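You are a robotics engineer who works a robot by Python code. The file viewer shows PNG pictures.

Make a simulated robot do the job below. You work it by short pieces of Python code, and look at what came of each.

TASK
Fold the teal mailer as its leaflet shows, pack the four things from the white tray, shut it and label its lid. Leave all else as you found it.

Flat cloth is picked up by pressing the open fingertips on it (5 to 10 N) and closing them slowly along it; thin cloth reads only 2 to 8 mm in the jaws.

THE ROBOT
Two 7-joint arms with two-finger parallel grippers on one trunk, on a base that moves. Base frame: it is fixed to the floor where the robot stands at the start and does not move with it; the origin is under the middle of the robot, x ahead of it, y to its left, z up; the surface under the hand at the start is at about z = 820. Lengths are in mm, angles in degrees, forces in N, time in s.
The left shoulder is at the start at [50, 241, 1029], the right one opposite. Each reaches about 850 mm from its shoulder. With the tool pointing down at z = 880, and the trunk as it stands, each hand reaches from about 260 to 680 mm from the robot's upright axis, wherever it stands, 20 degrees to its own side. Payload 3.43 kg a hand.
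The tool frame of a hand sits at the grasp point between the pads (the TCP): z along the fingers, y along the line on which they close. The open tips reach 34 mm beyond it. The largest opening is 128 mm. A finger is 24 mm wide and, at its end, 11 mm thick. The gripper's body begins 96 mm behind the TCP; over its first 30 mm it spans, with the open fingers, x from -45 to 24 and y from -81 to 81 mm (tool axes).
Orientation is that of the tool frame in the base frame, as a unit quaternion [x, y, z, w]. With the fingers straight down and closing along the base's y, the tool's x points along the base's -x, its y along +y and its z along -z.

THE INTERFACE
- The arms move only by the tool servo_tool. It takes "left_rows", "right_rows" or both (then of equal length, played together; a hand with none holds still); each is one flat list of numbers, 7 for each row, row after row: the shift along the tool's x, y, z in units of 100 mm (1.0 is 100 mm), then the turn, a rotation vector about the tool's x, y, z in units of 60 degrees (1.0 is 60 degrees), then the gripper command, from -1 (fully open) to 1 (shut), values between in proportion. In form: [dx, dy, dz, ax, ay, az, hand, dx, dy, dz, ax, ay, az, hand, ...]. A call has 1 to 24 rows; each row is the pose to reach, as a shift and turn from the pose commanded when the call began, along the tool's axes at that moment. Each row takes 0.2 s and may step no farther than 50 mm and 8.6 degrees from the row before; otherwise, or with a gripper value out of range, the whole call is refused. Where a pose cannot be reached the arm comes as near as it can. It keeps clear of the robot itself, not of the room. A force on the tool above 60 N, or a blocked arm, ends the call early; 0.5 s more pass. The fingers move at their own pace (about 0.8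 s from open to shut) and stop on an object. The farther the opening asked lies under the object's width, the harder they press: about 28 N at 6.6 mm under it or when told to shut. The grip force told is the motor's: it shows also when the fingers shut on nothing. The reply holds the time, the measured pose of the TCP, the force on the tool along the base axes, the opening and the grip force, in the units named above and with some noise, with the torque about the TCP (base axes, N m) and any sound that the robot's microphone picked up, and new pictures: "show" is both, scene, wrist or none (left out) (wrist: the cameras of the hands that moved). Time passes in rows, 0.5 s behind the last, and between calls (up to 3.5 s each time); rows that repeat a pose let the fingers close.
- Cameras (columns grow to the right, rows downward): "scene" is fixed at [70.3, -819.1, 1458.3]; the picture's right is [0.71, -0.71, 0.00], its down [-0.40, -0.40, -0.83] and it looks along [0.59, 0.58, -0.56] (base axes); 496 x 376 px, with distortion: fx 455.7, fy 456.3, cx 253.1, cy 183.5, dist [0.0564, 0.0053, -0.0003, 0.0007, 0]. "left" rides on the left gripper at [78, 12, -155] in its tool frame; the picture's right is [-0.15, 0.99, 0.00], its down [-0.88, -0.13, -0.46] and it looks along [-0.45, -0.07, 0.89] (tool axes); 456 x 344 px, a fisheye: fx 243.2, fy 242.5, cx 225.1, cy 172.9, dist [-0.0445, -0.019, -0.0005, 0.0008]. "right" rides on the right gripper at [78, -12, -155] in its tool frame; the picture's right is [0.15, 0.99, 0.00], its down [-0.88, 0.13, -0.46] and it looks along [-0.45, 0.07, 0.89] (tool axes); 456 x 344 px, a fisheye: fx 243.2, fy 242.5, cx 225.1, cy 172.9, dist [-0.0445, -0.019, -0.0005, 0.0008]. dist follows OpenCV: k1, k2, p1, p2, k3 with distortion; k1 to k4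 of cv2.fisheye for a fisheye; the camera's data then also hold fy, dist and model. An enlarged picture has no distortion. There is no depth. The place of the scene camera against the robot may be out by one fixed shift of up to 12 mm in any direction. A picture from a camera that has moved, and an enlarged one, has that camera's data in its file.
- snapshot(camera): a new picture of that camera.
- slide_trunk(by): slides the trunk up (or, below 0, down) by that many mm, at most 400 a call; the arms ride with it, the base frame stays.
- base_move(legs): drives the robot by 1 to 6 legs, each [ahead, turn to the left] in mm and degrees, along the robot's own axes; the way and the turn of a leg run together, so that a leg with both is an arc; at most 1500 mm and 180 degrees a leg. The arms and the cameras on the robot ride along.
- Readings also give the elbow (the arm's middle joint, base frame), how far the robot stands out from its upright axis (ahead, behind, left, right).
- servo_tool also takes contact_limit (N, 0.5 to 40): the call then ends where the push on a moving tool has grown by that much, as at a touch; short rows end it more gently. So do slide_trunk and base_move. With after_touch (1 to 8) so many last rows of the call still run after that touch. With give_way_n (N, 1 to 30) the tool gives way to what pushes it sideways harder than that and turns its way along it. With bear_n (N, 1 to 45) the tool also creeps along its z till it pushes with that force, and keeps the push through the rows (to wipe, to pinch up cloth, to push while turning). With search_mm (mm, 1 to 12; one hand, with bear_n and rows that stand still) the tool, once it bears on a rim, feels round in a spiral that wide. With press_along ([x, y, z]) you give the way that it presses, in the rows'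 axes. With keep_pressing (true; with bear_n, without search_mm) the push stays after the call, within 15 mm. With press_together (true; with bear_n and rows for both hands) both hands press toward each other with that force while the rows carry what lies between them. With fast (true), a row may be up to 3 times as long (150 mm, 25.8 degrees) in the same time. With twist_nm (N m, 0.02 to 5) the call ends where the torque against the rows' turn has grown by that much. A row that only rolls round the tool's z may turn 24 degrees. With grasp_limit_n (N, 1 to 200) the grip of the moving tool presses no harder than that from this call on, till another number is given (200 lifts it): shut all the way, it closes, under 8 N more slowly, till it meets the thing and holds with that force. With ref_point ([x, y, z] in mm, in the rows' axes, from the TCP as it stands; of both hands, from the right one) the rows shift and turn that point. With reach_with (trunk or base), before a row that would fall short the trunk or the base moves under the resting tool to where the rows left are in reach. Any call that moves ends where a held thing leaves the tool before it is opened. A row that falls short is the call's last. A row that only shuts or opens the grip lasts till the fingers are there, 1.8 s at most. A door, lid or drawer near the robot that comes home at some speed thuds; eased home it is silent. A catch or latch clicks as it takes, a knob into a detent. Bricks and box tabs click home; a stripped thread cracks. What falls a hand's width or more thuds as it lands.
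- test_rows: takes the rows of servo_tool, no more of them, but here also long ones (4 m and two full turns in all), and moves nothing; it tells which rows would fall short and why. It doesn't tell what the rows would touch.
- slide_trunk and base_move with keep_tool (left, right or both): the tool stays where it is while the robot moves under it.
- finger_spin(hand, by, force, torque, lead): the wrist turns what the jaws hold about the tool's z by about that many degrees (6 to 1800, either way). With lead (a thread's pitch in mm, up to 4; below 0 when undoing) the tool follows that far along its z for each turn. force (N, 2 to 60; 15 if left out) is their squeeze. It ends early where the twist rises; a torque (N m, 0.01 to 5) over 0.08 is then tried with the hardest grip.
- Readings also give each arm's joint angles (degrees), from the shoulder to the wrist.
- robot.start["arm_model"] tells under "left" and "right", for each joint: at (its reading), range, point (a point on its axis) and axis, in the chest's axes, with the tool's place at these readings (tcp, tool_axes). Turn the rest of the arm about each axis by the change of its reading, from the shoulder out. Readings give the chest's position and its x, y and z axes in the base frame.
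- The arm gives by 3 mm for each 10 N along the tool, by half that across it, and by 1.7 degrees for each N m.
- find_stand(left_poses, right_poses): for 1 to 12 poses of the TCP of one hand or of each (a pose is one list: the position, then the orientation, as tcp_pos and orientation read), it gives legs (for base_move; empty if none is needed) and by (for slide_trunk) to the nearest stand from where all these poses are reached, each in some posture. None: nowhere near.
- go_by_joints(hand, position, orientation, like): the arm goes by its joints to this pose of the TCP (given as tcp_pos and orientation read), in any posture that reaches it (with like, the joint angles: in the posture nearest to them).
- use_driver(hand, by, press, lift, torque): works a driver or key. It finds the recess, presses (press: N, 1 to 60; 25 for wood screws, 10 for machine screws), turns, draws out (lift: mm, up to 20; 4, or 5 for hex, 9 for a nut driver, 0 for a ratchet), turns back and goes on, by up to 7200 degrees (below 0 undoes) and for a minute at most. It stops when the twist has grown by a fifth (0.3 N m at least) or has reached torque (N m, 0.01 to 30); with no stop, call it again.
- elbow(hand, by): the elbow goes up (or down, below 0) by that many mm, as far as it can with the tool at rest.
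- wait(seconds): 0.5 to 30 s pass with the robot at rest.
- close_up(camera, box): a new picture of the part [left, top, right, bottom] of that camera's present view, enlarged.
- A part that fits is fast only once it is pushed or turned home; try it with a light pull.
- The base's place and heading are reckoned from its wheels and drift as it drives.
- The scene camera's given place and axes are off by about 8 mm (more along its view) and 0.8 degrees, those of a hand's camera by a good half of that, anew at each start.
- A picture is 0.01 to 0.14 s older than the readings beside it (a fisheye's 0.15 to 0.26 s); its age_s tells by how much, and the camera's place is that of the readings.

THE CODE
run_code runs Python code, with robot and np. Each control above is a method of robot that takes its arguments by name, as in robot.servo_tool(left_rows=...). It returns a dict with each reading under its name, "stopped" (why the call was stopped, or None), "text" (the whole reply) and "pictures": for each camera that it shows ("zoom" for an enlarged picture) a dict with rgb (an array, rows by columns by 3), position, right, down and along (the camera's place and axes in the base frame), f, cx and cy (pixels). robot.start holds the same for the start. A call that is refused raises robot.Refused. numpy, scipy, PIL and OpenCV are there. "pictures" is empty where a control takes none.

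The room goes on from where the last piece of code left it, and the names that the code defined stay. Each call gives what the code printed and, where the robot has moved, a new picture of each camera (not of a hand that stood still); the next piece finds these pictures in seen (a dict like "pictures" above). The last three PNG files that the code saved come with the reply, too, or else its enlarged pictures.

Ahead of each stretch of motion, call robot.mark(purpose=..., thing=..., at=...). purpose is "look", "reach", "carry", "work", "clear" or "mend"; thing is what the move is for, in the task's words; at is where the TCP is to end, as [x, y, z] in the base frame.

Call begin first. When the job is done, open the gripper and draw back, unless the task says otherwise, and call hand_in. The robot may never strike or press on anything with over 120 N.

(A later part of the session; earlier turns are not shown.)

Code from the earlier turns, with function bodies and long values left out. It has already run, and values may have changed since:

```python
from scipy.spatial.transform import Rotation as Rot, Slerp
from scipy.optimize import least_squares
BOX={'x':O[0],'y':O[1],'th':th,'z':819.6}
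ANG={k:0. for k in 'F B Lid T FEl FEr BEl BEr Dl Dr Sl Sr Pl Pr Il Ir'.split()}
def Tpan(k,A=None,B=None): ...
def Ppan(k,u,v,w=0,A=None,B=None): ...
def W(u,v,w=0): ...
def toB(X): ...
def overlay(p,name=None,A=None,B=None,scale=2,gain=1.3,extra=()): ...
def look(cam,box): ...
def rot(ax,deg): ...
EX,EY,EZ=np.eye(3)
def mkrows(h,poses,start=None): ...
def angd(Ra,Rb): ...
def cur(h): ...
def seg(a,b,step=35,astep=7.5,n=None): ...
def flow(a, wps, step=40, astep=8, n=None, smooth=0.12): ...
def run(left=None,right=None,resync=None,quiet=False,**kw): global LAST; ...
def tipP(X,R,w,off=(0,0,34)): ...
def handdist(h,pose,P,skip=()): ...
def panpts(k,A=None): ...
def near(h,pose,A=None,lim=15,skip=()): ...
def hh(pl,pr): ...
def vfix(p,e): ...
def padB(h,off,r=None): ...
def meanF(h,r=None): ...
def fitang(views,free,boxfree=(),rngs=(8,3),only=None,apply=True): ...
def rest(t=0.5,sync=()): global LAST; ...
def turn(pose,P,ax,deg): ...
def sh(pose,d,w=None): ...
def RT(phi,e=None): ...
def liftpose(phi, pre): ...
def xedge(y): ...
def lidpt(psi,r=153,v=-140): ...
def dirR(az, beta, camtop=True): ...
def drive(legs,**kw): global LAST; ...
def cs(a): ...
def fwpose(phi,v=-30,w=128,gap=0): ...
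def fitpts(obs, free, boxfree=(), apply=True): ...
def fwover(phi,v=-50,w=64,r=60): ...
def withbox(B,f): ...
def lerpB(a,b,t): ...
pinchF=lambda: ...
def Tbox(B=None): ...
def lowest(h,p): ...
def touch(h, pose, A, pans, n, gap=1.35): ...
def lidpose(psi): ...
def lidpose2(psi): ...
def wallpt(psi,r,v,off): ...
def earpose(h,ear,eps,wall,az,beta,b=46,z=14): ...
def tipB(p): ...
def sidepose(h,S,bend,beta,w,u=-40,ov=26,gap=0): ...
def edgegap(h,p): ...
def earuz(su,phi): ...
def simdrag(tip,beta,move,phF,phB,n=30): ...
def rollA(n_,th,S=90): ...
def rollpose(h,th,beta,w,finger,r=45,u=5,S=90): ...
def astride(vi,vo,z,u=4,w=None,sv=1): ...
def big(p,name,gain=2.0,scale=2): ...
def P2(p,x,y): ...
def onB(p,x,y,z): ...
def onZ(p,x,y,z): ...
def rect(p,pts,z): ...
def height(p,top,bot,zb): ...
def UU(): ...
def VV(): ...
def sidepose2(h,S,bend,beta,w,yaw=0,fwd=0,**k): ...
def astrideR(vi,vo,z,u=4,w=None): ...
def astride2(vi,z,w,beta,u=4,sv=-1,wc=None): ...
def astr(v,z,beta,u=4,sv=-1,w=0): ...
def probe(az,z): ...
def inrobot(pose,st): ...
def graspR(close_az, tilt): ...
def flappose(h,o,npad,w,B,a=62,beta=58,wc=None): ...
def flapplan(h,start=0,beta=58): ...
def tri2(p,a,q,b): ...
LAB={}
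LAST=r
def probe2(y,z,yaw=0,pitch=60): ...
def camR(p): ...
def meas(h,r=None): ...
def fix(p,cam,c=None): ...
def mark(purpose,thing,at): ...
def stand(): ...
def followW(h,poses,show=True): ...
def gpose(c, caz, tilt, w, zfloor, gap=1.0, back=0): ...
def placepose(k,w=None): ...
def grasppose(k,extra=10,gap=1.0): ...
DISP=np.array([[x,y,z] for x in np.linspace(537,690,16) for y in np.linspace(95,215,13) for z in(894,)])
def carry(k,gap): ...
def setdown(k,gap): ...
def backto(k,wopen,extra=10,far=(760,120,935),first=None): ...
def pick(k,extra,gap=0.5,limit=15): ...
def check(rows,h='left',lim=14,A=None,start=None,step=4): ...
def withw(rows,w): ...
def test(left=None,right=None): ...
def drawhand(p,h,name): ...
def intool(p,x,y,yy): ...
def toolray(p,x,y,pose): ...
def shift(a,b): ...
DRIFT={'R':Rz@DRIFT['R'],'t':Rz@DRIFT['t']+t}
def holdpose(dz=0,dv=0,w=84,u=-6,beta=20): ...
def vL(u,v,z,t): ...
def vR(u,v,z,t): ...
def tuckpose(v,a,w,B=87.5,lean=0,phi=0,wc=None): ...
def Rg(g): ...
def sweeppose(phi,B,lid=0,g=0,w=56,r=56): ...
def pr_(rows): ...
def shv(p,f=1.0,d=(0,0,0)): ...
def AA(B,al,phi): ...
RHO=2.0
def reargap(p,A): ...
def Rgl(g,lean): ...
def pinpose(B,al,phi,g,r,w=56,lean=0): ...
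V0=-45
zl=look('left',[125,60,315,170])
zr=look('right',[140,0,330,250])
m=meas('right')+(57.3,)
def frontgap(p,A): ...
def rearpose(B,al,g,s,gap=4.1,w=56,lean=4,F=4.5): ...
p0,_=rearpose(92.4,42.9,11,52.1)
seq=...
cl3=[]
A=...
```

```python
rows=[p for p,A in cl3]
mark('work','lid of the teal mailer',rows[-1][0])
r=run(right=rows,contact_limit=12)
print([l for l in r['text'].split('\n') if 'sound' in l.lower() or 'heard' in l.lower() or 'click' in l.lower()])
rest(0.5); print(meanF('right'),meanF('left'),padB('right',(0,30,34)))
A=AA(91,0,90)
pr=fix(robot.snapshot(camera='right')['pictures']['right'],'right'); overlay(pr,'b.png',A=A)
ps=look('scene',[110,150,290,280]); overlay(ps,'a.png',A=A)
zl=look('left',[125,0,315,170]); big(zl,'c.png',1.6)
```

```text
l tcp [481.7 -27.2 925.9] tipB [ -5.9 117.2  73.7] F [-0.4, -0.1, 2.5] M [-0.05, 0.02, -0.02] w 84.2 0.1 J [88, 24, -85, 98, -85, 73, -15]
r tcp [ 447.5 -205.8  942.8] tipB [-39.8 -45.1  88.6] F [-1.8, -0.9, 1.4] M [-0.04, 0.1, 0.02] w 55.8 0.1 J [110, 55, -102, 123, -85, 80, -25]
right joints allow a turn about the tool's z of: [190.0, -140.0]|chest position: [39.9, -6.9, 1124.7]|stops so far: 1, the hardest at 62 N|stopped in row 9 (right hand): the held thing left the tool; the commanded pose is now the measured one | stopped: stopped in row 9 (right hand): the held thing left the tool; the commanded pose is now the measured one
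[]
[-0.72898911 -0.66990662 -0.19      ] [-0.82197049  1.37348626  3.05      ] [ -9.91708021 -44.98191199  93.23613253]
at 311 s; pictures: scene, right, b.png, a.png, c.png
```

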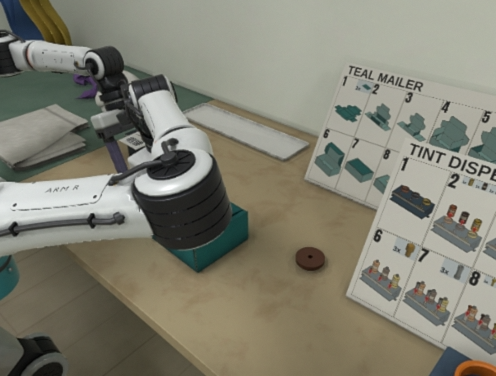

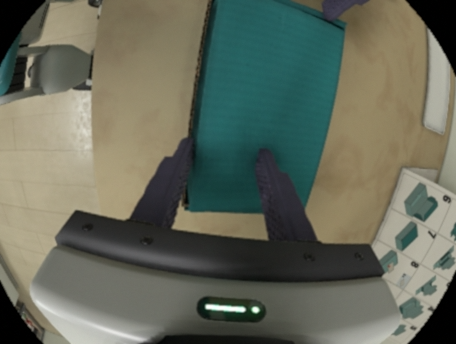

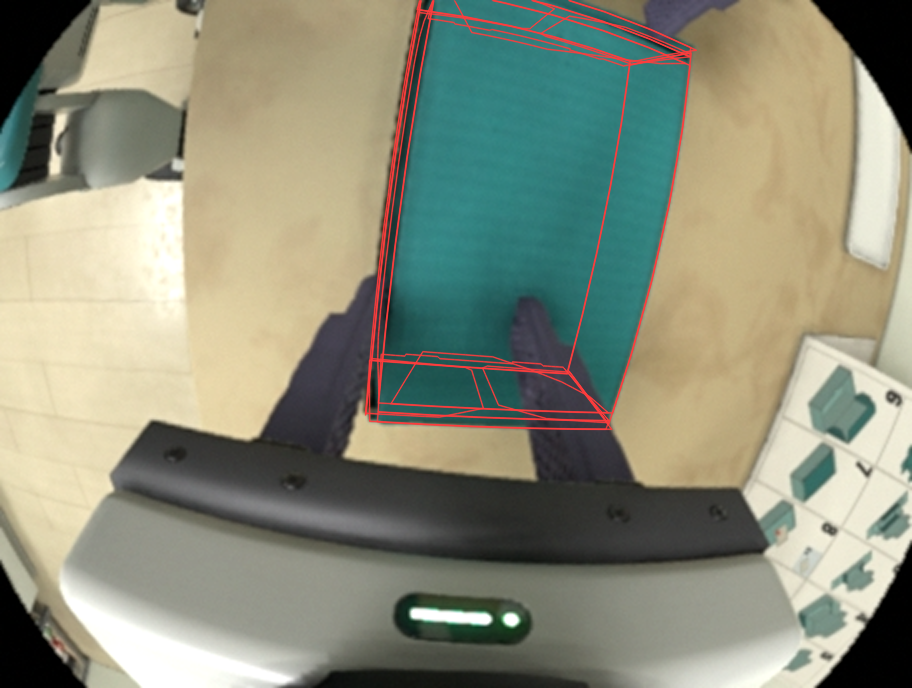

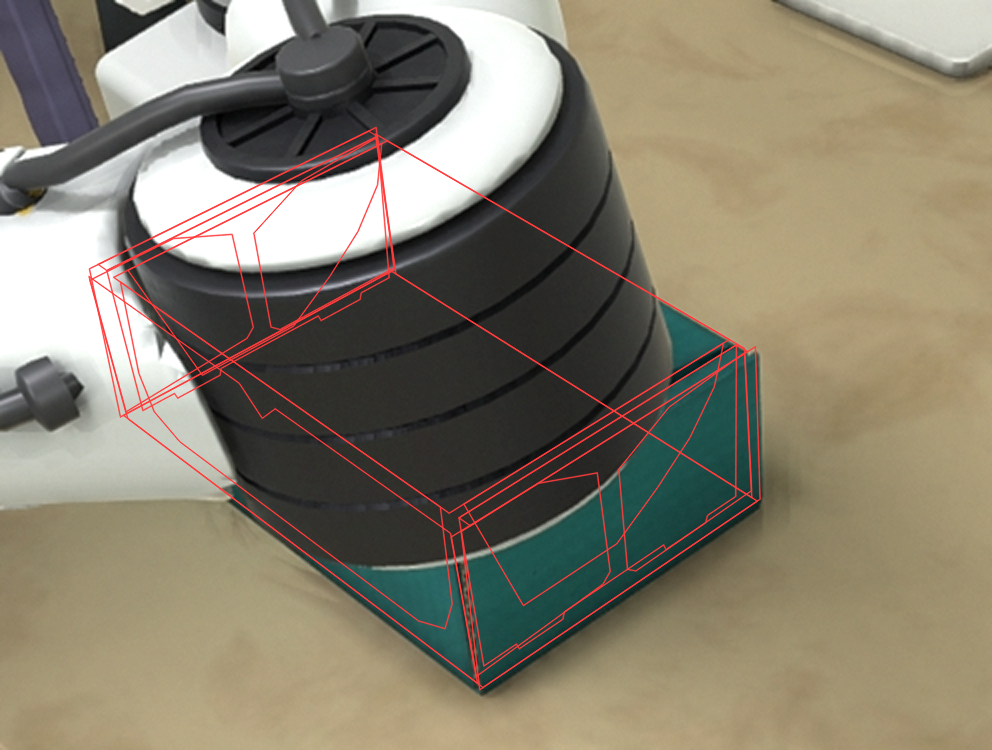

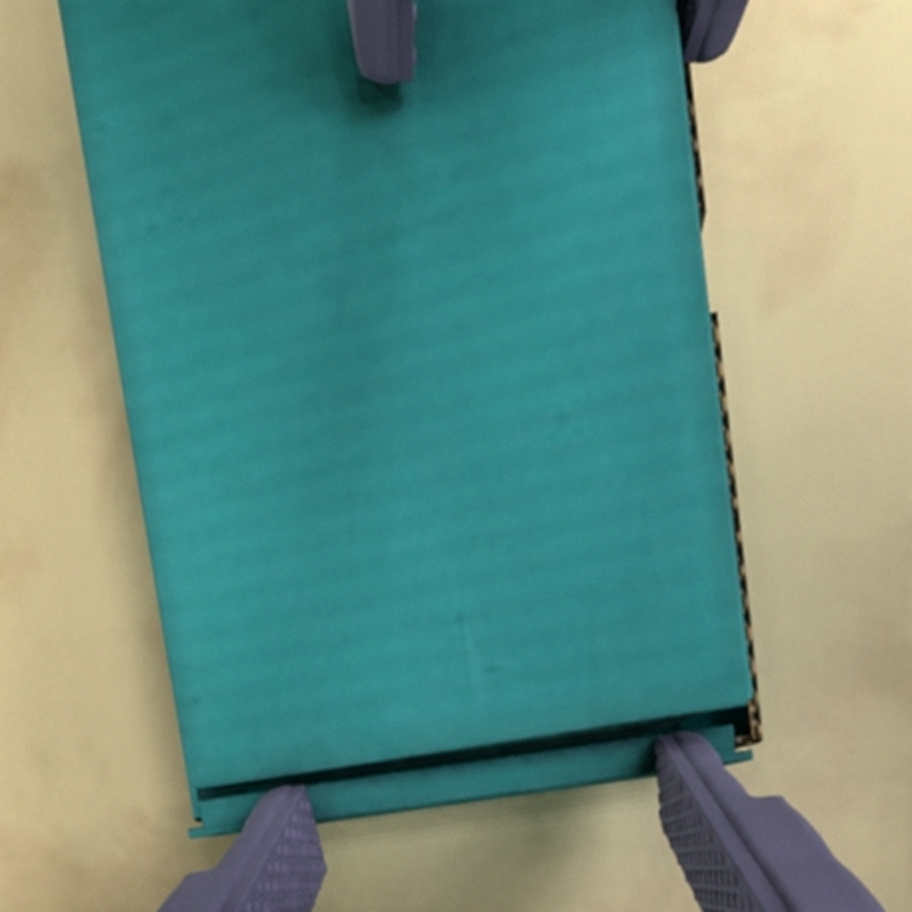

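```python
rest(0.5,sync=('left','right'))
tgt=sh(cl3[-1][0],EZ*1.5)
rows=seg(cur('right'),tgt,n=5)
mark('work','lid of the teal mailer',tgt[0])
r=run(right=rows,contact_limit=12)
print([l for l in r['text'].split('\n') if 'sound' in l.lower() or 'heard' in l.lower() or 'click' in l.lower()])
rest(0.5); print(meanF('right'),meanF('left'),padB('right',(0,30,34)),padB('right',(-12,39,34)))
A=AA(91,0,90)
pr=fix(robot.snapshot(camera='right')['pictures']['right'],'right'); overlay(pr,'b.png',A=A)
ps=look('scene',[110,150,290,280]); big(ps,'a.png',1.3)
zl=look('left',[125,0,315,170]); big(zl,'c.png',1.6)
```

```text
right err [ 0.8 -0.7  2. ] 0.3
l tcp [481.8 -27.1 925.9] tipB [ -5.8 117.3  73.7] F [-0.1, 0.2, 2.6] M [-0.05, 0.06, -0.01] w 84.0 0.1 J [88, 24, -85, 98, -85, 73, -15]
r tcp [ 452.9 -206.1  933.6] tipB [-42.5 -45.5  79.1] F [1.9, 1.2, 3.0] M [0.08, -0.15, 0.07] w 56.0 0.6 J [106, 49, -102, 109, -74, 86, -33]
right joints allow a turn about the tool's z of: [220.0, -140.0]|chest position: [40.0, -6.7, 1125.0]|stops so far: 1, the hardest at 62 N | stopped: None
[]
[2.18155085 1.09951621 2.51      ] [-0.43837668  0.42240488  3.53      ] [-12.53411887 -45.58816451  76.50373033] [ -3.59003078 -57.52852319  74.94452448]
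at 314 s; pictures: scene, right, b.png, a.png, c.png
```

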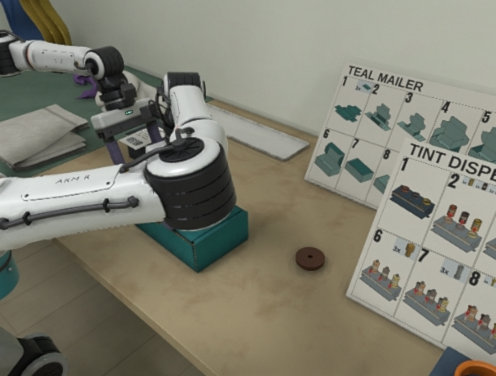

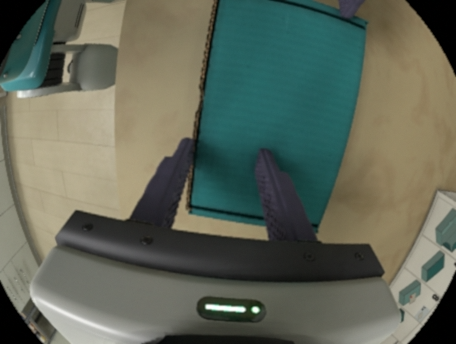

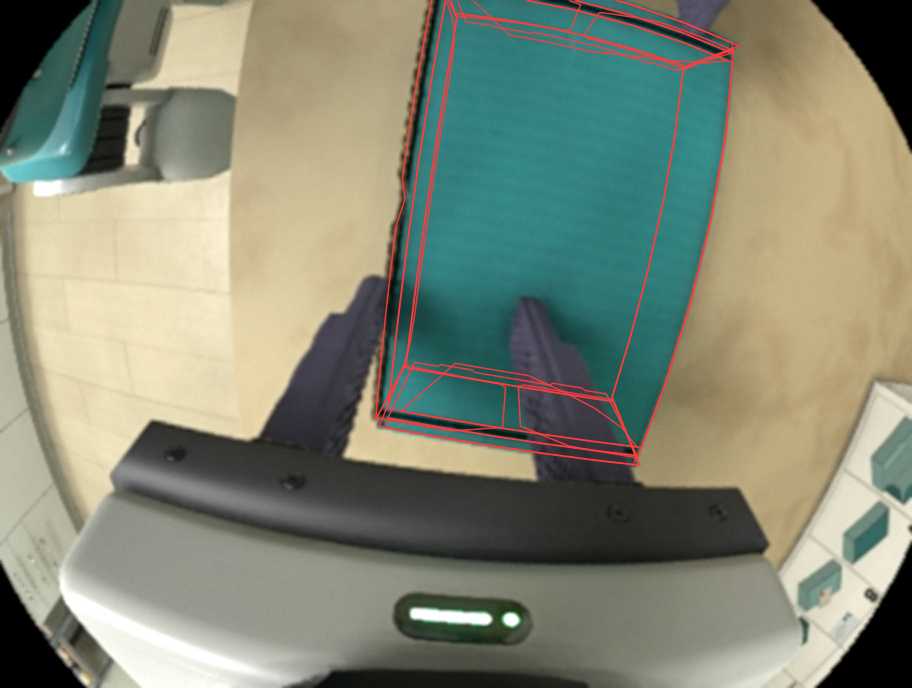

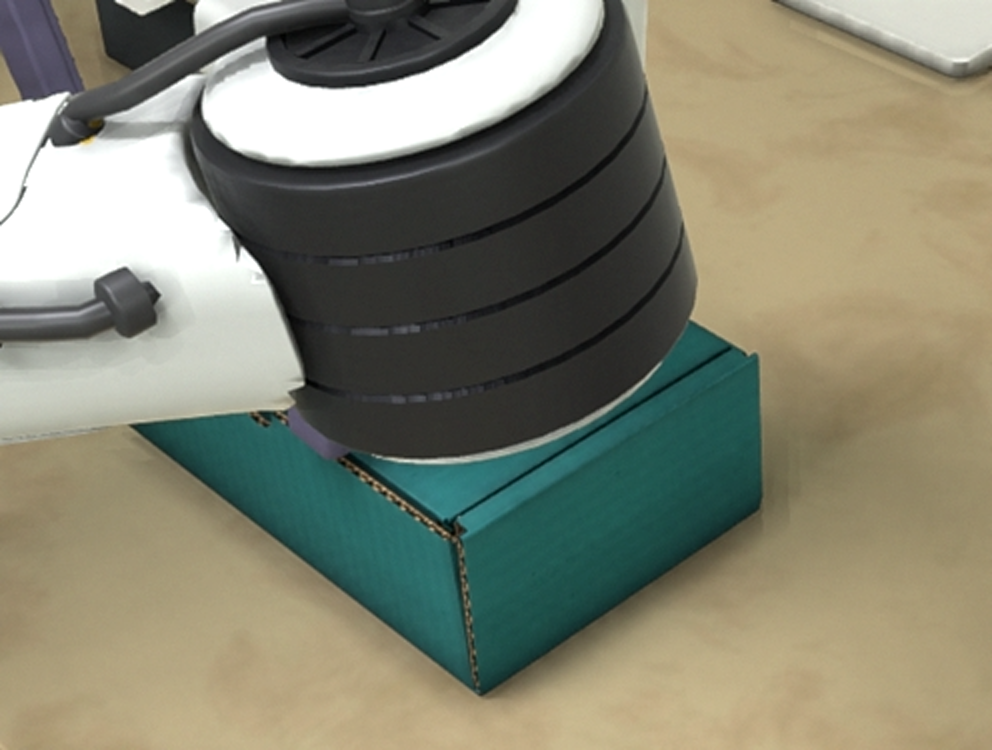

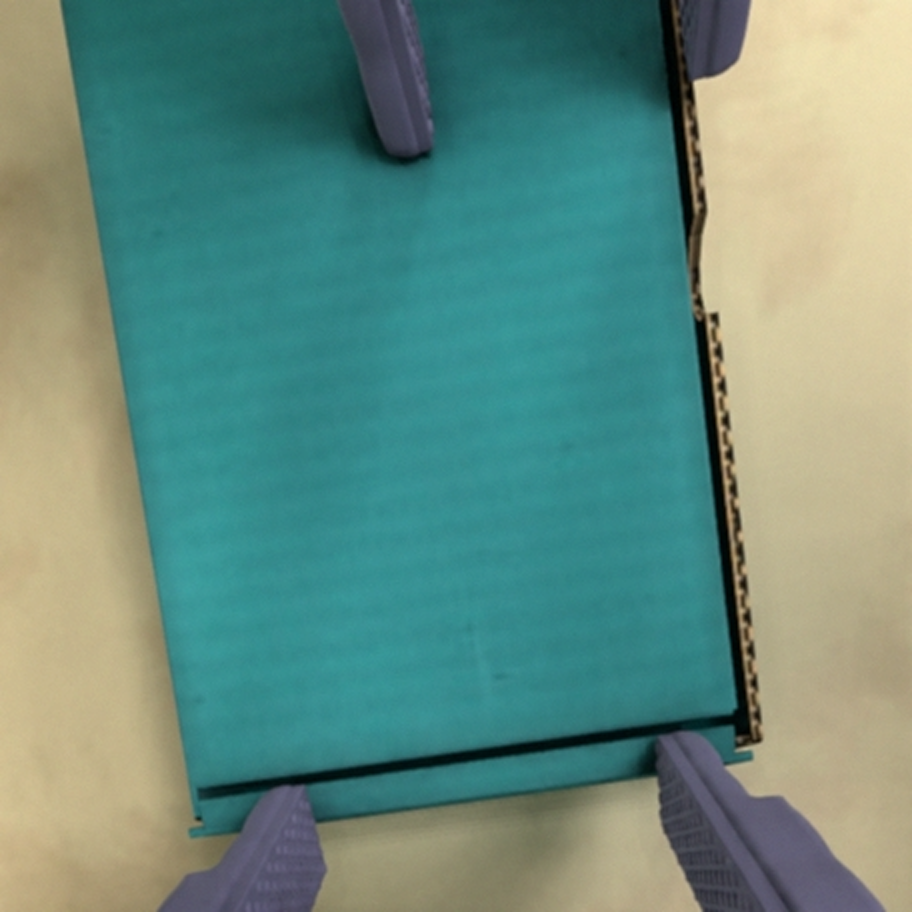

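```python
ANG.update(B=90.5,Lid=89.5,T=90)
print(LAB); print(DISP.min(0),DISP.max(0))
am=robot.start['arm_model']['left']; print(am)
z1=look('scene',[350,140,400,200]); big(z1,'a.png',1.1)
z2=look('scene',[0,80,180,215]); big(z2,'b.png',1.2)
z3=look('right',[385,255,456,320]); big(z3,'c.png',1.3)
```

```text
{'nr': (array([542.3, 115.8, 893.1]), 1.6), 'nl': (array([537.7, 191.2, 893.4]), 1.3), 'barR': (array([567.5, 105.3, 892.7]), 1.8), 'barL': (array([561.1, 203.9, 893.3]), 1.3), 'fr': array([655.710141  , 122.91809521, 893.25      ]), 'fl': array([653.03553846, 199.12542308, 893.25      ])}
[537.  95. 894.] [690. 215. 894.]
{'at': [114.09, 14.98, -83.15, 81.29, -68.22, 105.68, -109.13], 'range': [[-66.0, 170.0], [-23.0, 147.0], [-147.0, 147.0], [2.0, 144.0], [-164.0, 164.0], [-115.0, 115.0], [-172.0, 172.0]], 'point': [[50.0, 176.7, 0.0], [50.0, 241.1, 0.0], [132.0, 265.2, 36.7], [327.1, 302.1, 126.5], [374.4, 222.8, 159.7], [439.0, 37.4, 214.9], [439.1, 37.4, 159.9]], 'axis': [[0.0, -1.0, 0.0], [-0.4082, 0.0, 0.9129], [-0.8819, -0.2584, -0.3943], [0.4334, -0.1152, -0.8938], [-0.3169, 0.909, -0.2709], [0.9442, 0.3293, 0.0003], [-0.0005, 0.0005, 1.0]], 'slides': [False, False, False, False, False, False, False], 'tcp': [439.2, 37.3, -21.1], 'tool_axes': [[-1.0, -0.0016, -0.0005], [-0.0016, 1.0, -0.0005], [0.0005, -0.0005, -1.0]]}
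at 314 s; pictures: a.png, b.png, c.png
```

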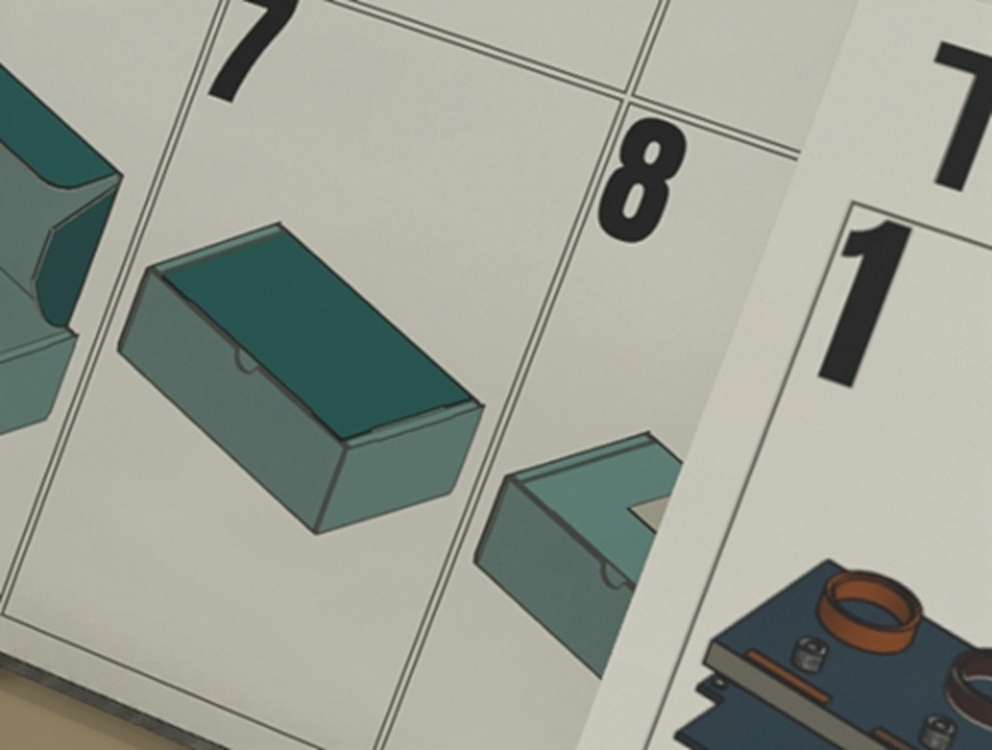

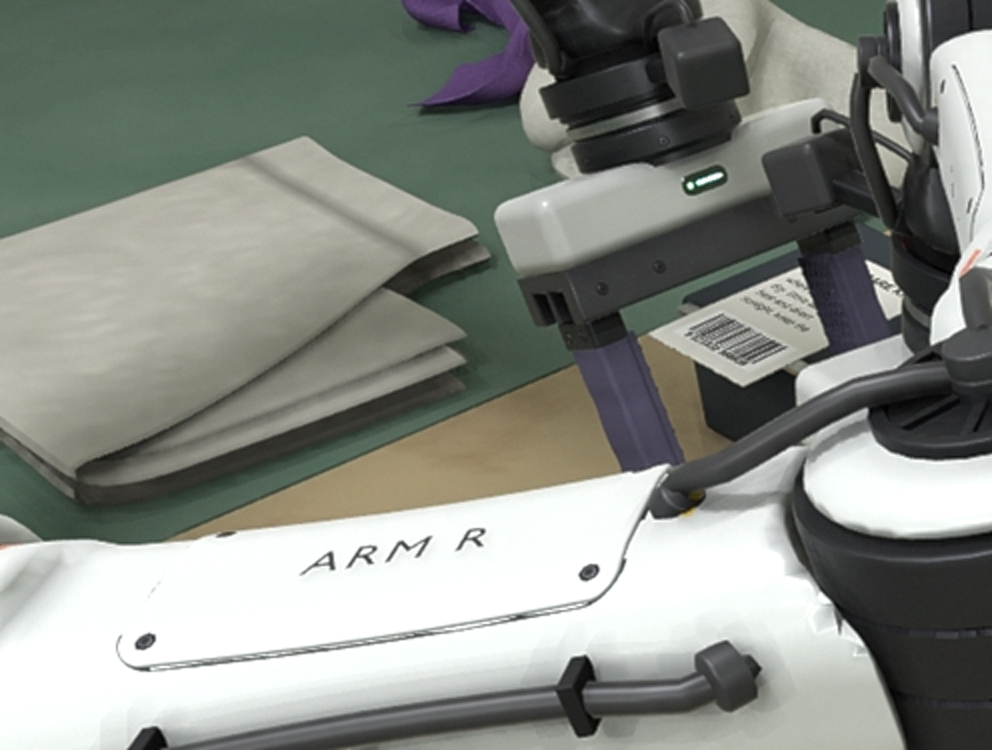

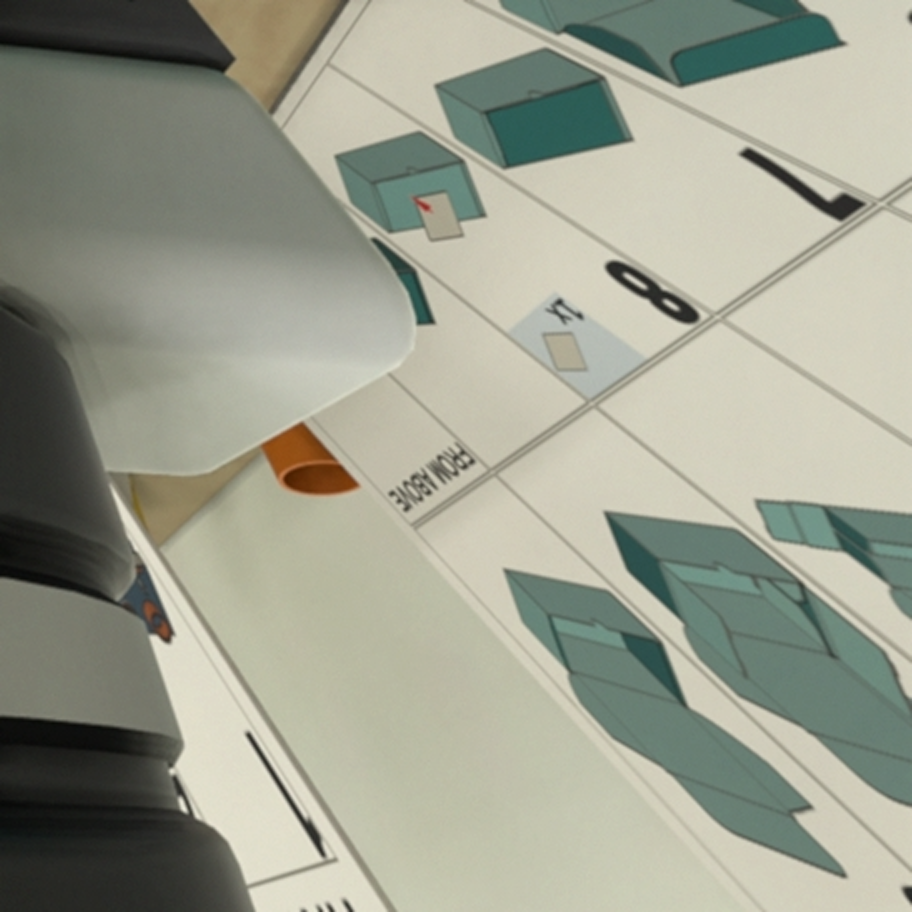

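```python
LN=np.array([540.0,153.5,893.2]); LTH=3.6
def Rlab(th,pitch,psi,s):
    y=np.array([0,0,s*1.]); z=np.array([1.,0,0]); R0=np.c_[np.cross(y,z),y,z]
    return rot(EZ,th)@rot(EY,pitch)@rot(EZ,-psi)@R0
def labpose(N,th,pitch,psi,s,a,w,b=0):
    # N: middle of the label's near edge; fingertips' middle a mm in from it
    Q=rot(EZ,th)@rot(EY,pitch)
    return tipP(np.asarray(N,float)+Q@np.array([a,b,0]),Rlab(th,pitch,psi,s),w)
am=robot.start['arm_model']['left']
def fkq(q,h='left'):
    am=robot.start['arm_model'][h]; T=np.eye(4); pts=[]
    for i in range(7):
        R=Rot.from_rotvec(np.array(am['axis'][i])*np.radians(q[i]-am['at'][i])).as_matrix(); p=np.array(am['point'][i],float)
        pts.append((T@np.r_[p,1])[:3]); M=np.eye(4); M[:3,:3]=R; M[:3,3]=p-R@p; T=T@M
    c=np.array(LAST['chest position'],float)
    return (T@np.r_[am['tcp'],1])[:3]+c,T[:3,:3]@np.array(am['tool_axes']).T,np.array(pts)+c
q0=np.array(LAST['left_joint angles']); p,R,_=fkq(q0); print(p,angd(R,meas('left')[1]))
def ikq(pose,q0,h='left',wq=0.02):
    rg=np.array(robot.start['arm_model'][h]['range'])
    def f(q):
        p,R,_=fkq(q,h); return np.r_[p-pose[0],Rot.from_matrix(R.T@pose[1]).as_rotvec()*200,wq*(q-q0)]
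    s=least_squares(f,np.clip(q0,rg[:,0]+1,rg[:,1]-1),bounds=(rg[:,0],rg[:,1])); return s.x,np.linalg.norm(s.fun[:6])
for psi in (30,45,60):
  for s in (1,-1):
    a=20-12*np.sin(np.radians(psi))
    g=labpose(LN,LTH,22,psi,s,a,24); pl_=labpose(W(-58,-20,75+25),BOX['th'],15,psi,s,a,24)
    q=q0.copy()
    for p in seg(cur('left'),g,60,15): q,e=ikq(p,q)
    q1,e1=q.copy(),e
    for p in seg(g,pl_,60,15): q,e=ikq(p,q)
    print(psi,s,'turn',round(angd(cur('left')[1],g[1])),'low',lowest('left',g).round(),lowest('left',pl_).round(),'grasp q',q1.round(),round(e1,1),'wrist',fkq(q1)[2][5].round(),'| place q',q.round(),round(e,1),fkq(q)[2][5].round(),'elbow',fkq(q)[2][3].round())
```

```text
[483.43295503 -28.19454787 924.41062667] 0.21538136927123389
30 1 turn 153 low 31.0 45.0 grasp q [  -2.   49.  -18.  132. -157.   36.  126.] 0.0 wrist [328. 275. 976.] | place q [ -34.  -23.  -40.  119. -164.   20.   45.] 48.2 [222. -10. 920.] elbow [-55. 102. 884.]
30 -1 turn 68 low 27.0 43.0 grasp q [   2.   56.  -25.  132. -164.   33.  -42.] 0.1 wrist [328. 275. 976.] | place q [ -34.  -23.  -40.  119. -164.   20. -135.] 48.2 [222. -10. 920.] elbow [-55. 102. 884.]
45 1 turn 146 low 22.0 39.0 grasp q [ 35.  75. -63. 122. -36.  -3.  27.] 0.0 wrist [362. 334. 960.] | place q [ 47.  16. -90. 124. -23. -63.  -9.] 0.0 [255.   7. 967.] elbow [312. 298. 917.]
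45 -1 turn 71 low 17.0 36.0 grasp q [  26.   74.  -54.  122. -161.    3.  -30.] 0.0 wrist [362. 334. 960.] | place q [ -25.  -23.  -36.  123. -164.   42. -126.] 12.7 [260.  18. 953.] elbow [-14. 102. 864.]
60 1 turn 139 low 12.0 32.0 grasp q [ 34.  71. -59. 107. -11.  24.   2.] 0.0 wrist [409. 380. 940.] | place q [ 46.  26. -85. 122. -17. -36. -11.] 0.0 [306.  52. 953.] elbow [300. 351. 928.]
60 -1 turn 76 low 5.0 27.0 grasp q [  12.   62.  -28.  107.  -43.   31. -153.] 0.0 wrist [409. 380. 940.] | place q [  62.   25. -100.  122.  -27.  -41. -169.] 0.0 [306.  52. 953.] elbow [343. 348. 985.]
at 314 s; pictures: none, as the robot has not moved
```

```python
def labpath(psi,s,pitch=22):
    a=20-12*np.sin(np.radians(psi))
    g=labpose(LN,LTH,pitch,psi,s,a,26)
    pre=sh(g,-g[1][:,2]*45,w=40)
    up=sh(cur('left'),np.array([-5,25,35.]))
    peel=labpose(LN+np.array([8,0.5,60]),LTH,pitch+6,psi,s,a,0)
    over=labpose(W(-58,-20,75+75),BOX['th'],pitch,psi,s,a,0)
    pl_=labpose(W(-57,-20,75+22),BOX['th'],10,psi,s,a,0)
    out=sh(pl_,-pl_[1][:,2]*50,w=20)
    rows=[up]+seg(up,pre,n=6)+[g,peel]+seg(peel,over,n=6)+[pl_,out]
    return rows
for psi in (20,30,40):
  for s in (-1,):
    rows=labpath(psi,s)
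    print(psi,s,robot.test_rows(left_rows=mkrows('left',rows))['text'][:600])
```

```text
20 -1 left hand would fall short: row 6, 7, 8, 10, 11, 12, 13, 14, 15, 16, 17 (row 6: joint 4, 5 at its end (1 is at the shoulder); short by 8.0 mm and 3.0 degrees; no clear posture reaches the last pose from here; it does with the base -100.0 mm ahead and 0.0 to the left and the trunk moved by -150.0; it does with the tool turned by [-5.0, 0.0, -30.0] degrees about the base axes; with reach_with the robot looks for a place from which the rows are in reach)
30 -1 left hand would fall short: row 11, 12, 13, 14, 15, 16, 17 (row 11: joint 5 at its end (1 is at the shoulder); short by 10.0 mm and 0.0 degrees; no clear posture reaches the last pose from here; it does with the base -100.0 mm ahead and 0.0 to the left; it does with the tool turned by [-5.0, 0.0, -30.0] degrees about the base axes; with reach_with the robot looks for a place from which the rows are in reach)
40 -1 left hand would fall short: row 13, 14, 15, 16, 17 (row 13: joint 5 at its end (1 is at the shoulder); short by 44.0 mm and 1.0 degrees; no clear posture reaches the last pose from here; it does with the base -100.0 mm ahead and 0.0 to the left; it does with the tool turned by [-8.0, -8.0, -9.0] degrees about the base axes; with reach_with the robot looks for a place from which the rows are in reach)
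at 314 s; pictures: scene
```

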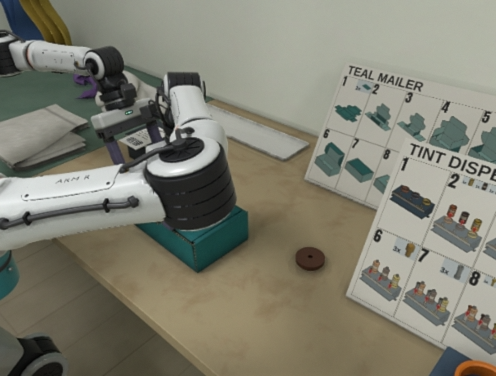

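```python
def raw(p):
    return [float(v) for v in DRIFT['R'].T@(p[0]-DRIFT['t'])]+[float(v) for v in Rot.from_matrix(DRIFT['R'].T@p[1]).as_quat()]
for psi in (30,38,45,52):
    rows=labpath(psi,1)
    key=[rows[6],rows[7],rows[8],rows[-3],rows[-2],rows[-1]]
    r=robot.find_stand(left_poses=[raw(p) for p in key]); print(psi,r['text'][:300])
    for nm,p in zip(['pre','grasp','peel','over','place','out'],key):
        q,e=ikq(p,np.array([60,45,-90,115,-25,-30,0.]),wq=0.05); print('   ',nm,q.round(),round(e,1),'elbow',fkq(q)[2][3].round())
```

```text
30 legs: [[-75.0, 0.0]]
by: 0.0
    pre [ 56.  82. -90. 139. -21. -32.  14.] 0.0 elbow [ 144.  538. 1089.]
    grasp [ 57.  73. -89. 132. -17. -34.  11.] 0.0 elbow [ 184.  524. 1064.]
    peel [ 75.  75. -90. 135.  19. -35.  -8.] 0.1 elbow [ 187.  528. 1099.]
    over [ 55.  -1. -86. 124. -10. -95. -10.] 0.1 elbow [344. 207. 949.]
    place [ 40.   3. -93. 117. -36. -82. -13.] 0.1 elbow [290. 233. 888.]
    out [ 35.   5. -95. 125. -42. -87. -17.] 0.1 elbow [265. 244. 869.]
38 legs: [[-75.0, 0.0]]
by: 0.0
    pre [ 54.  85. -87. 133. -38. -16.  31.] 0.2 elbow [ 128.  542. 1099.]
    grasp [ 53.  76. -84. 127. -25. -18.  19.] 0.1 elbow [ 168.  530. 1068.]
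    peel [ 83.  78. -99. 131.  23. -18. -13.] 0.3 elbow [ 172.  534. 1111.]
    over [ 58.   6. -87. 127.  -6. -84.  -7.] 0.1 elbow [354. 249. 962.]
    place [ 44.  10. -93. 120. -33. -72. -10.] 0.1 elbow [302. 270. 901.]
    out [ 39.  14. -95. 130. -38. -76. -13.] 0.1 elbow [281. 290. 887.]
45 legs: []
by: 0.0
    pre [ 66.  86. -99. 126. -97.  -9.  92.] 1.3 elbow [ 128.  542. 1104.]
    grasp [ 33.  75. -61. 122. -22.  -3.  13.] 0.3 elbow [ 151.  529. 1048.]
    peel [ 105.   77. -125.  125.    2.   -3.   10.] 0.4 elbow [ 175.  533. 1136.]
    over [ 61.  13. -88. 129.  -4. -72.  -4.] 0.1 elbow [358. 286. 976.]
    place [ 47.  16. -93. 122. -31. -62.  -7.] 0.1 elbow [310. 301. 916.]
    out [ 43.  21. -95. 132. -34. -65.  -9.] 0.1 elbow [291. 329. 908.]
52 legs: []
by: 0.0
    pre [ 45.  84. -75. 118.  20.  16. -26.] 0.3 elbow [ 129.  541. 1092.]
    grasp [ 35.  74. -62. 115.  -3.  10.  -6.] 0.2 elbow [ 155.  528. 1048.]
    peel [  81.   79. -100.  119.  -20.   10.   30.] 0.2 elbow [ 169.  535. 1109.]
    over [ 63.  19. -90. 129.  -4. -59.  -1.] 0.1 elbow [357. 319. 991.]
    place [ 49.  21. -93. 122. -29. -51.  -4.] 0.0 elbow [314. 328. 931.]
    out [ 47.  28. -95. 132. -33. -53.  -5.] 0.0 elbow [294. 364. 930.]
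at 314 s; pictures: scene
```

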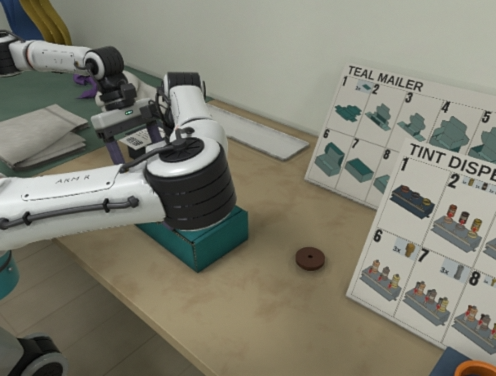

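```python
PSI=15; PIT=22; AIN=20-12*np.sin(np.radians(PSI))
gL=labpose(LN,LTH,PIT,PSI,1,AIN,26); preL=sh(gL,-gL[1][:,2]*50,w=36)
upL=sh(meas('left')+(36,),np.array([-5,30,50.]))
waitR=tipP(W(50,-20,75+70),Rg(15),0)
back=np.array([150.,0,0])
qup,e=ikq(upL,q0); print(qup.round(),e)
def shb(p): return (p[0]+back,p[1],p[2])
for like in ([70,55,-90,115,0,-35,0],[85,55,-95,115,20,-40,-15]):
    qp,e=ikq(shb(preL),np.array(like,float),wq=0.05); print('pre',qp.round(),round(e,1),'elbow',(fkq(qp)[2][3]-back).round())
    for t in np.linspace(0,1,9):
        p,R,pts=fkq(qup+(qp-qup)*t); P=(p-back,R,36)
        print('   ',P[0].round(),'low',lowest('left',P).round(),'disp',handdist('left',P,DISP)[0],near('left',P,lim=40))
    q=qp
    for nm,p in [('grasp',gL),('peel',labpose(LN+np.array([8,0.5,60]),LTH,PIT+6,PSI,1,AIN,0)),('mid',labpose([490,0,975],LTH,PIT,PSI,1,AIN,0)),('over',labpose(W(-58,-20,150),BOX['th'],PIT,PSI,1,AIN,0)),('place',labpose(W(-57,-20,97),BOX['th'],10,PSI,1,AIN,0))]:
        q,e=ikq(shb(p),q,wq=0.05); print('  ',nm,q.round(),round(e,1),'elbow',(fkq(q)[2][3]-back).round(),'hh',hh(p,waitR),'low',lowest('left',p).round())
key=[preL,gL,labpose(W(-58,-20,150),BOX['th'],PIT,PSI,1,AIN,0),labpose(W(-57,-20,97),BOX['th'],10,PSI,1,AIN,0),labpose(W(-100,-10,105),BOX['th'],10,PSI,1,AIN,0)]
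print(robot.find_stand(left_poses=[raw(shb(p)) for p in key],right_poses=[raw(shb(p)) for p in (waitR,tipP(W(52,10,75),Rg(15),0),tipP(W(-55,-50,75),Rg(15),0))])['text'])
```

```text
[ 93.  29. -81. 102. -80.  78. -16.] 0.000996653626854576
pre [ 69.  55. -90. 118.   1. -51.   1.] 0.0 elbow [ 121.  478. 1057.]
    [327.   3. 976.] low 120.0 disp 202.3 {}
    [305. -41. 987.] low 129.0 disp 199.4 {}
    [ 301.  -71. 1014.] low 156.0 disp 207.7 {}
    [ 320.  -83. 1045.] low 173.0 disp 211.6 {}
    [ 358.  -72. 1065.] low 166.0 disp 193.9 {}
    [ 408.  -38. 1064.] low 154.0 disp 163.8 {}
    [ 454.   18. 1037.] low 132.0 disp 140.7 {}
    [482.  90. 985.] low 100.0 disp 61.9 {}
    [479. 171. 917.] low 55.0 disp 32.1 {}
   grasp [ 69.  48. -90. 107.   1. -47.   1.] 0.0 elbow [ 146.  453. 1047.] hh (241.5, 'body') low 37.0
   peel [ 82.  49. -90. 107.  25. -49. -11.] 0.1 elbow [ 156.  455. 1093.] hh (220.6, 'body') low 110.0
   mid [ 80.  26. -90. 113.  12. -75.   1.] 0.1 elbow [ 222.  354. 1074.] hh (83.8, 'body') low 119.0
   over [ 78.  -6. -91.  94.  10. -86.   4.] 0.0 elbow [ 240.  184. 1062.] hh (60.8, 'body') low 114.0
   place [  72.   -7. -105.   89.   -9.  -85.   14.] 0.0 elbow [ 229.  175. 1028.] hh (83.8, 'fing') low 36.0
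pre [ 72.  55. -93. 118.   1. -51.   3.] 0.1 elbow [ 123.  478. 1064.]
    [327.   3. 976.] low 120.0 disp 202.3 {}
    [305. -40. 986.] low 128.0 disp 199.1 {}
    [ 301.  -70. 1012.] low 154.0 disp 207.1 {}
    [ 320.  -82. 1042.] low 172.0 disp 211.0 {}
    [ 358.  -72. 1062.] low 164.0 disp 192.9 {}
    [ 407.  -38. 1061.] low 152.0 disp 163.2 {}
    [ 453.   17. 1034.] low 131.0 disp 140.9 {}
    [482.  89. 983.] low 100.0 disp 60.9 {}
    [479. 171. 917.] low 55.0 disp 32.1 {}
   grasp [ 71.  48. -93. 107.   1. -46.   3.] 0.0 elbow [ 149.  453. 1054.] hh (241.5, 'body') low 37.0
   peel [ 84.  49. -93. 107.  25. -48. -10.] 0.1 elbow [ 157.  455. 1101.] hh (220.6, 'body') low 110.0
   mid [ 82.  26. -92. 113.  12. -74.   3.] 0.1 elbow [ 224.  354. 1083.] hh (83.8, 'body') low 119.0
   over [ 80.  -6. -93.  94.  11. -86.   5.] 0.0 elbow [ 242.  183. 1071.] hh (60.8, 'body') low 114.0
   place [  74.   -8. -106.   89.   -7.  -86.   16.] 0.0 elbow [ 231.  173. 1035.] hh (83.8, 'fing') low 36.0
legs: [[75.0, 0.0]]
by: 0.0
at 314 s; pictures: scene
```

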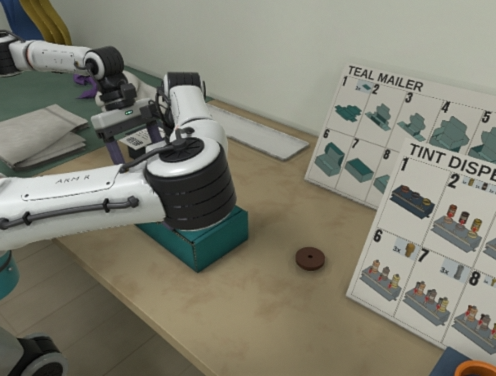

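```python
def fs(h,p,b):
    t=robot.find_stand(**{h+'_poses':[raw((p[0]+np.array([b,0,0.]),p[1]))]})
    return 'ok' if (t.get('legs')==[] and not t.get('by')) else str(t.get('legs'))+str(t.get('by'))
for b in (100,125,150):
    print('back',b,'R',[fs('right',p,b) for p in (waitR,tipP(W(52,10,75),Rg(15),0),tipP(W(-55,-50,75),Rg(15),0),tipP(W(-55,10,75),Rg(15),0))])
    for psi in (15,25,32):
        a=20-12*np.sin(np.radians(psi)); g=labpose(LN,LTH,PIT,psi,1,a,26)
        key=[sh(g,-g[1][:,2]*50),g,labpose(W(-58,-20,150),BOX['th'],PIT,psi,1,a,0),labpose(W(-57,-20,97),BOX['th'],10,psi,1,a,0),labpose(W(-100,-10,105),BOX['th'],10,psi,1,a,0)]
        print('   psi',psi,[fs('left',p,b) for p in key])
```

```text
back 100 R ['[]100.0', 'ok', 'ok', 'ok']
   psi 15 ['ok', 'ok', 'ok', 'ok', 'ok']
   psi 25 ['ok', 'ok', 'ok', 'ok', 'ok']
   psi 32 ['ok', 'ok', 'ok', 'ok', 'ok']
back 125 R ['[[75.0, 0.0]]0.0', '[[75.0, 0.0]]0.0', 'ok', 'ok']
   psi 15 ['ok', 'ok', 'ok', 'ok', 'ok']
   psi 25 ['ok', 'ok', 'ok', 'ok', 'ok']
   psi 32 ['ok', 'ok', 'ok', 'ok', 'ok']
back 150 R ['[[75.0, 0.0]]0.0', '[[75.0, 0.0]]0.0', 'ok', 'ok']
   psi 15 ['ok', 'ok', 'ok', 'ok', 'ok']
   psi 25 ['ok', 'ok', 'ok', 'ok', 'ok']
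   psi 32 ['ok', 'ok', 'ok', 'ok', 'ok']
at 314 s; pictures: scene
```

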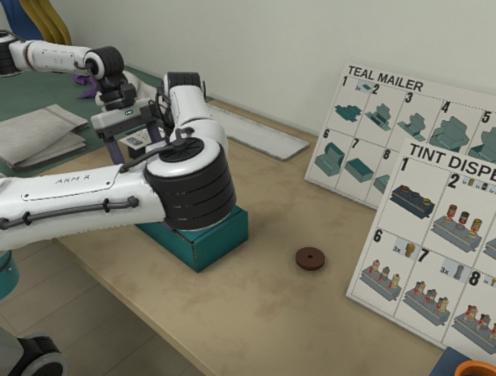

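```python
back=np.array([100.,0,0])
qr=np.array(LAST['right_joint angles'])
for g in (15,20,25):
    ps_=[tipP(W(50,-20,75+60),Rg(g),0),tipP(W(55,-20,75),Rg(g),0),tipP(W(55,10,75),Rg(g),0),tipP(W(-55,10,75),Rg(g),0),tipP(W(-55,-50,75),Rg(g),0)]
    print(g,robot.test_rows(right_rows=mkrows('right',[shb(p) for p in ps_]))['text'][:250],[ikq(shb(p),qr,'right')[0].round() for p in ps_[:2]])
    for nm,p in [('over',labpose(W(-58,-20,135),BOX['th'],PIT,PSI,1,AIN,0)),('place',labpose(W(-57,-20,97),BOX['th'],10,PSI,1,AIN,0))]:
        print('    ',nm,hh(p,ps_[0]),hh(p,ps_[1]),hh(p,tipP(W(15,-20,75),Rg(g),0)))
qp,e=ikq(shb(preL),np.array([75,60,-90,125,5,-50,0.]),wq=0.05); print(qp.round(),e)
```

```text
15 every row is in reach [array([ 108.,   30., -102.,   79.,  -85.,   80.,  -43.]), array([ 103.,   30., -105.,   80.,  -89.,   74.,  -42.])]
     over (62.1, 'body') (24.8, 'fing') (9.8, 'fing')
     place (79.8, 'fing') (62.7, 'fing') (24.1, 'fing')
20 every row is in reach [array([ 109.,   33., -102.,   86.,  -90.,   76.,  -38.]), array([ 103.,   33., -105.,   87.,  -95.,   71.,  -36.])]
     over (49.0, 'body') (12.1, 'fing') (-2.9, 'fing')
     place (79.7, 'fing') (52.9, 'fing') (20.5, 'fing')
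25 every row is in reach [array([ 109.,   36., -103.,   93.,  -96.,   73.,  -33.]), array([ 103.,   36., -105.,   93., -101.,   68.,  -30.])]
     over (38.9, 'body') (-0.9, 'fing') (-8.0, 'fing')
     place (74.9, 'body') (40.8, 'fing') (16.5, 'fing')
[ 68.  60. -93. 129.  -3. -57.   4.] 0.02330637000418335
at 314 s; pictures: scene
```

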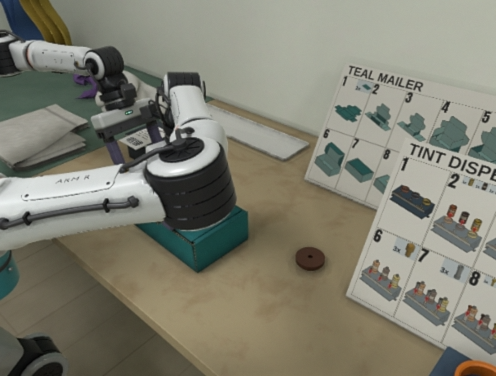

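```python
rest(0.5,sync=('left',))
waitR=tipP(W(50,-20,75+65),Rg(15),0)
cr=cur('right'); rr=flow(cr,[sh(cr,np.array([2,0,22.]),w=48),waitR],step=30)
cl=cur('left'); upL=sh(cl,np.array([-5,45,50.]),w=36)
rl=flow(cl,[sh(cl,np.array([0,6,20.]),w=78),upL],n=len(rr))
print(len(rr),[hh(a,b)[0] for a,b in zip(rl,rr)])
mark('clear','lid of the teal mailer',waitR[0])
r=run(left=rl,right=rr)
rest(0.5)
pr0=fix(robot.snapshot(camera='right')['pictures']['right'],'right'); overlay(pr0,'b.png')
ps=look('scene',[110,150,290,280]); overlay(ps,'a.png')
zl=look('left',[125,0,315,170]); overlay(zl,'c.png',gain=1.5)
```

```text
6 [46.8, 48.5, 48.8, 49.2, 51.0, 51.7]
left err [ 3.1  0.5 -0.7] 0.23
right err [-0.9  1.1  0.5] 0.29
l tcp [479.9  18.3 975.1] tipB [ -6.5 162.8 122.9] F [0.2, 0.0, 0.9] M [-0.02, -0.01, 0.01] w 36.1 0.1 J [92, 32, -80, 102, -79, 79, -17]
r tcp [ 532.  -174.7  994. ] tipB [ 49.  -18.9 140.4] F [-0.6, -0.3, -0.2] M [0.0, -0.03, 0.01] w 0.1 20.2 J [111, 41, -99, 106, -86, 84, -27]
left joints allow a turn about the tool's z of: [150.0, -190.0]|right joints allow a turn about the tool's z of: [200.0, -140.0]|chest position: [40.2, -6.9, 1125.0]|stops so far: 1, the hardest at 62 N | stopped: None
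at 317 s; pictures: scene, right, left, b.png, a.png, c.png
```

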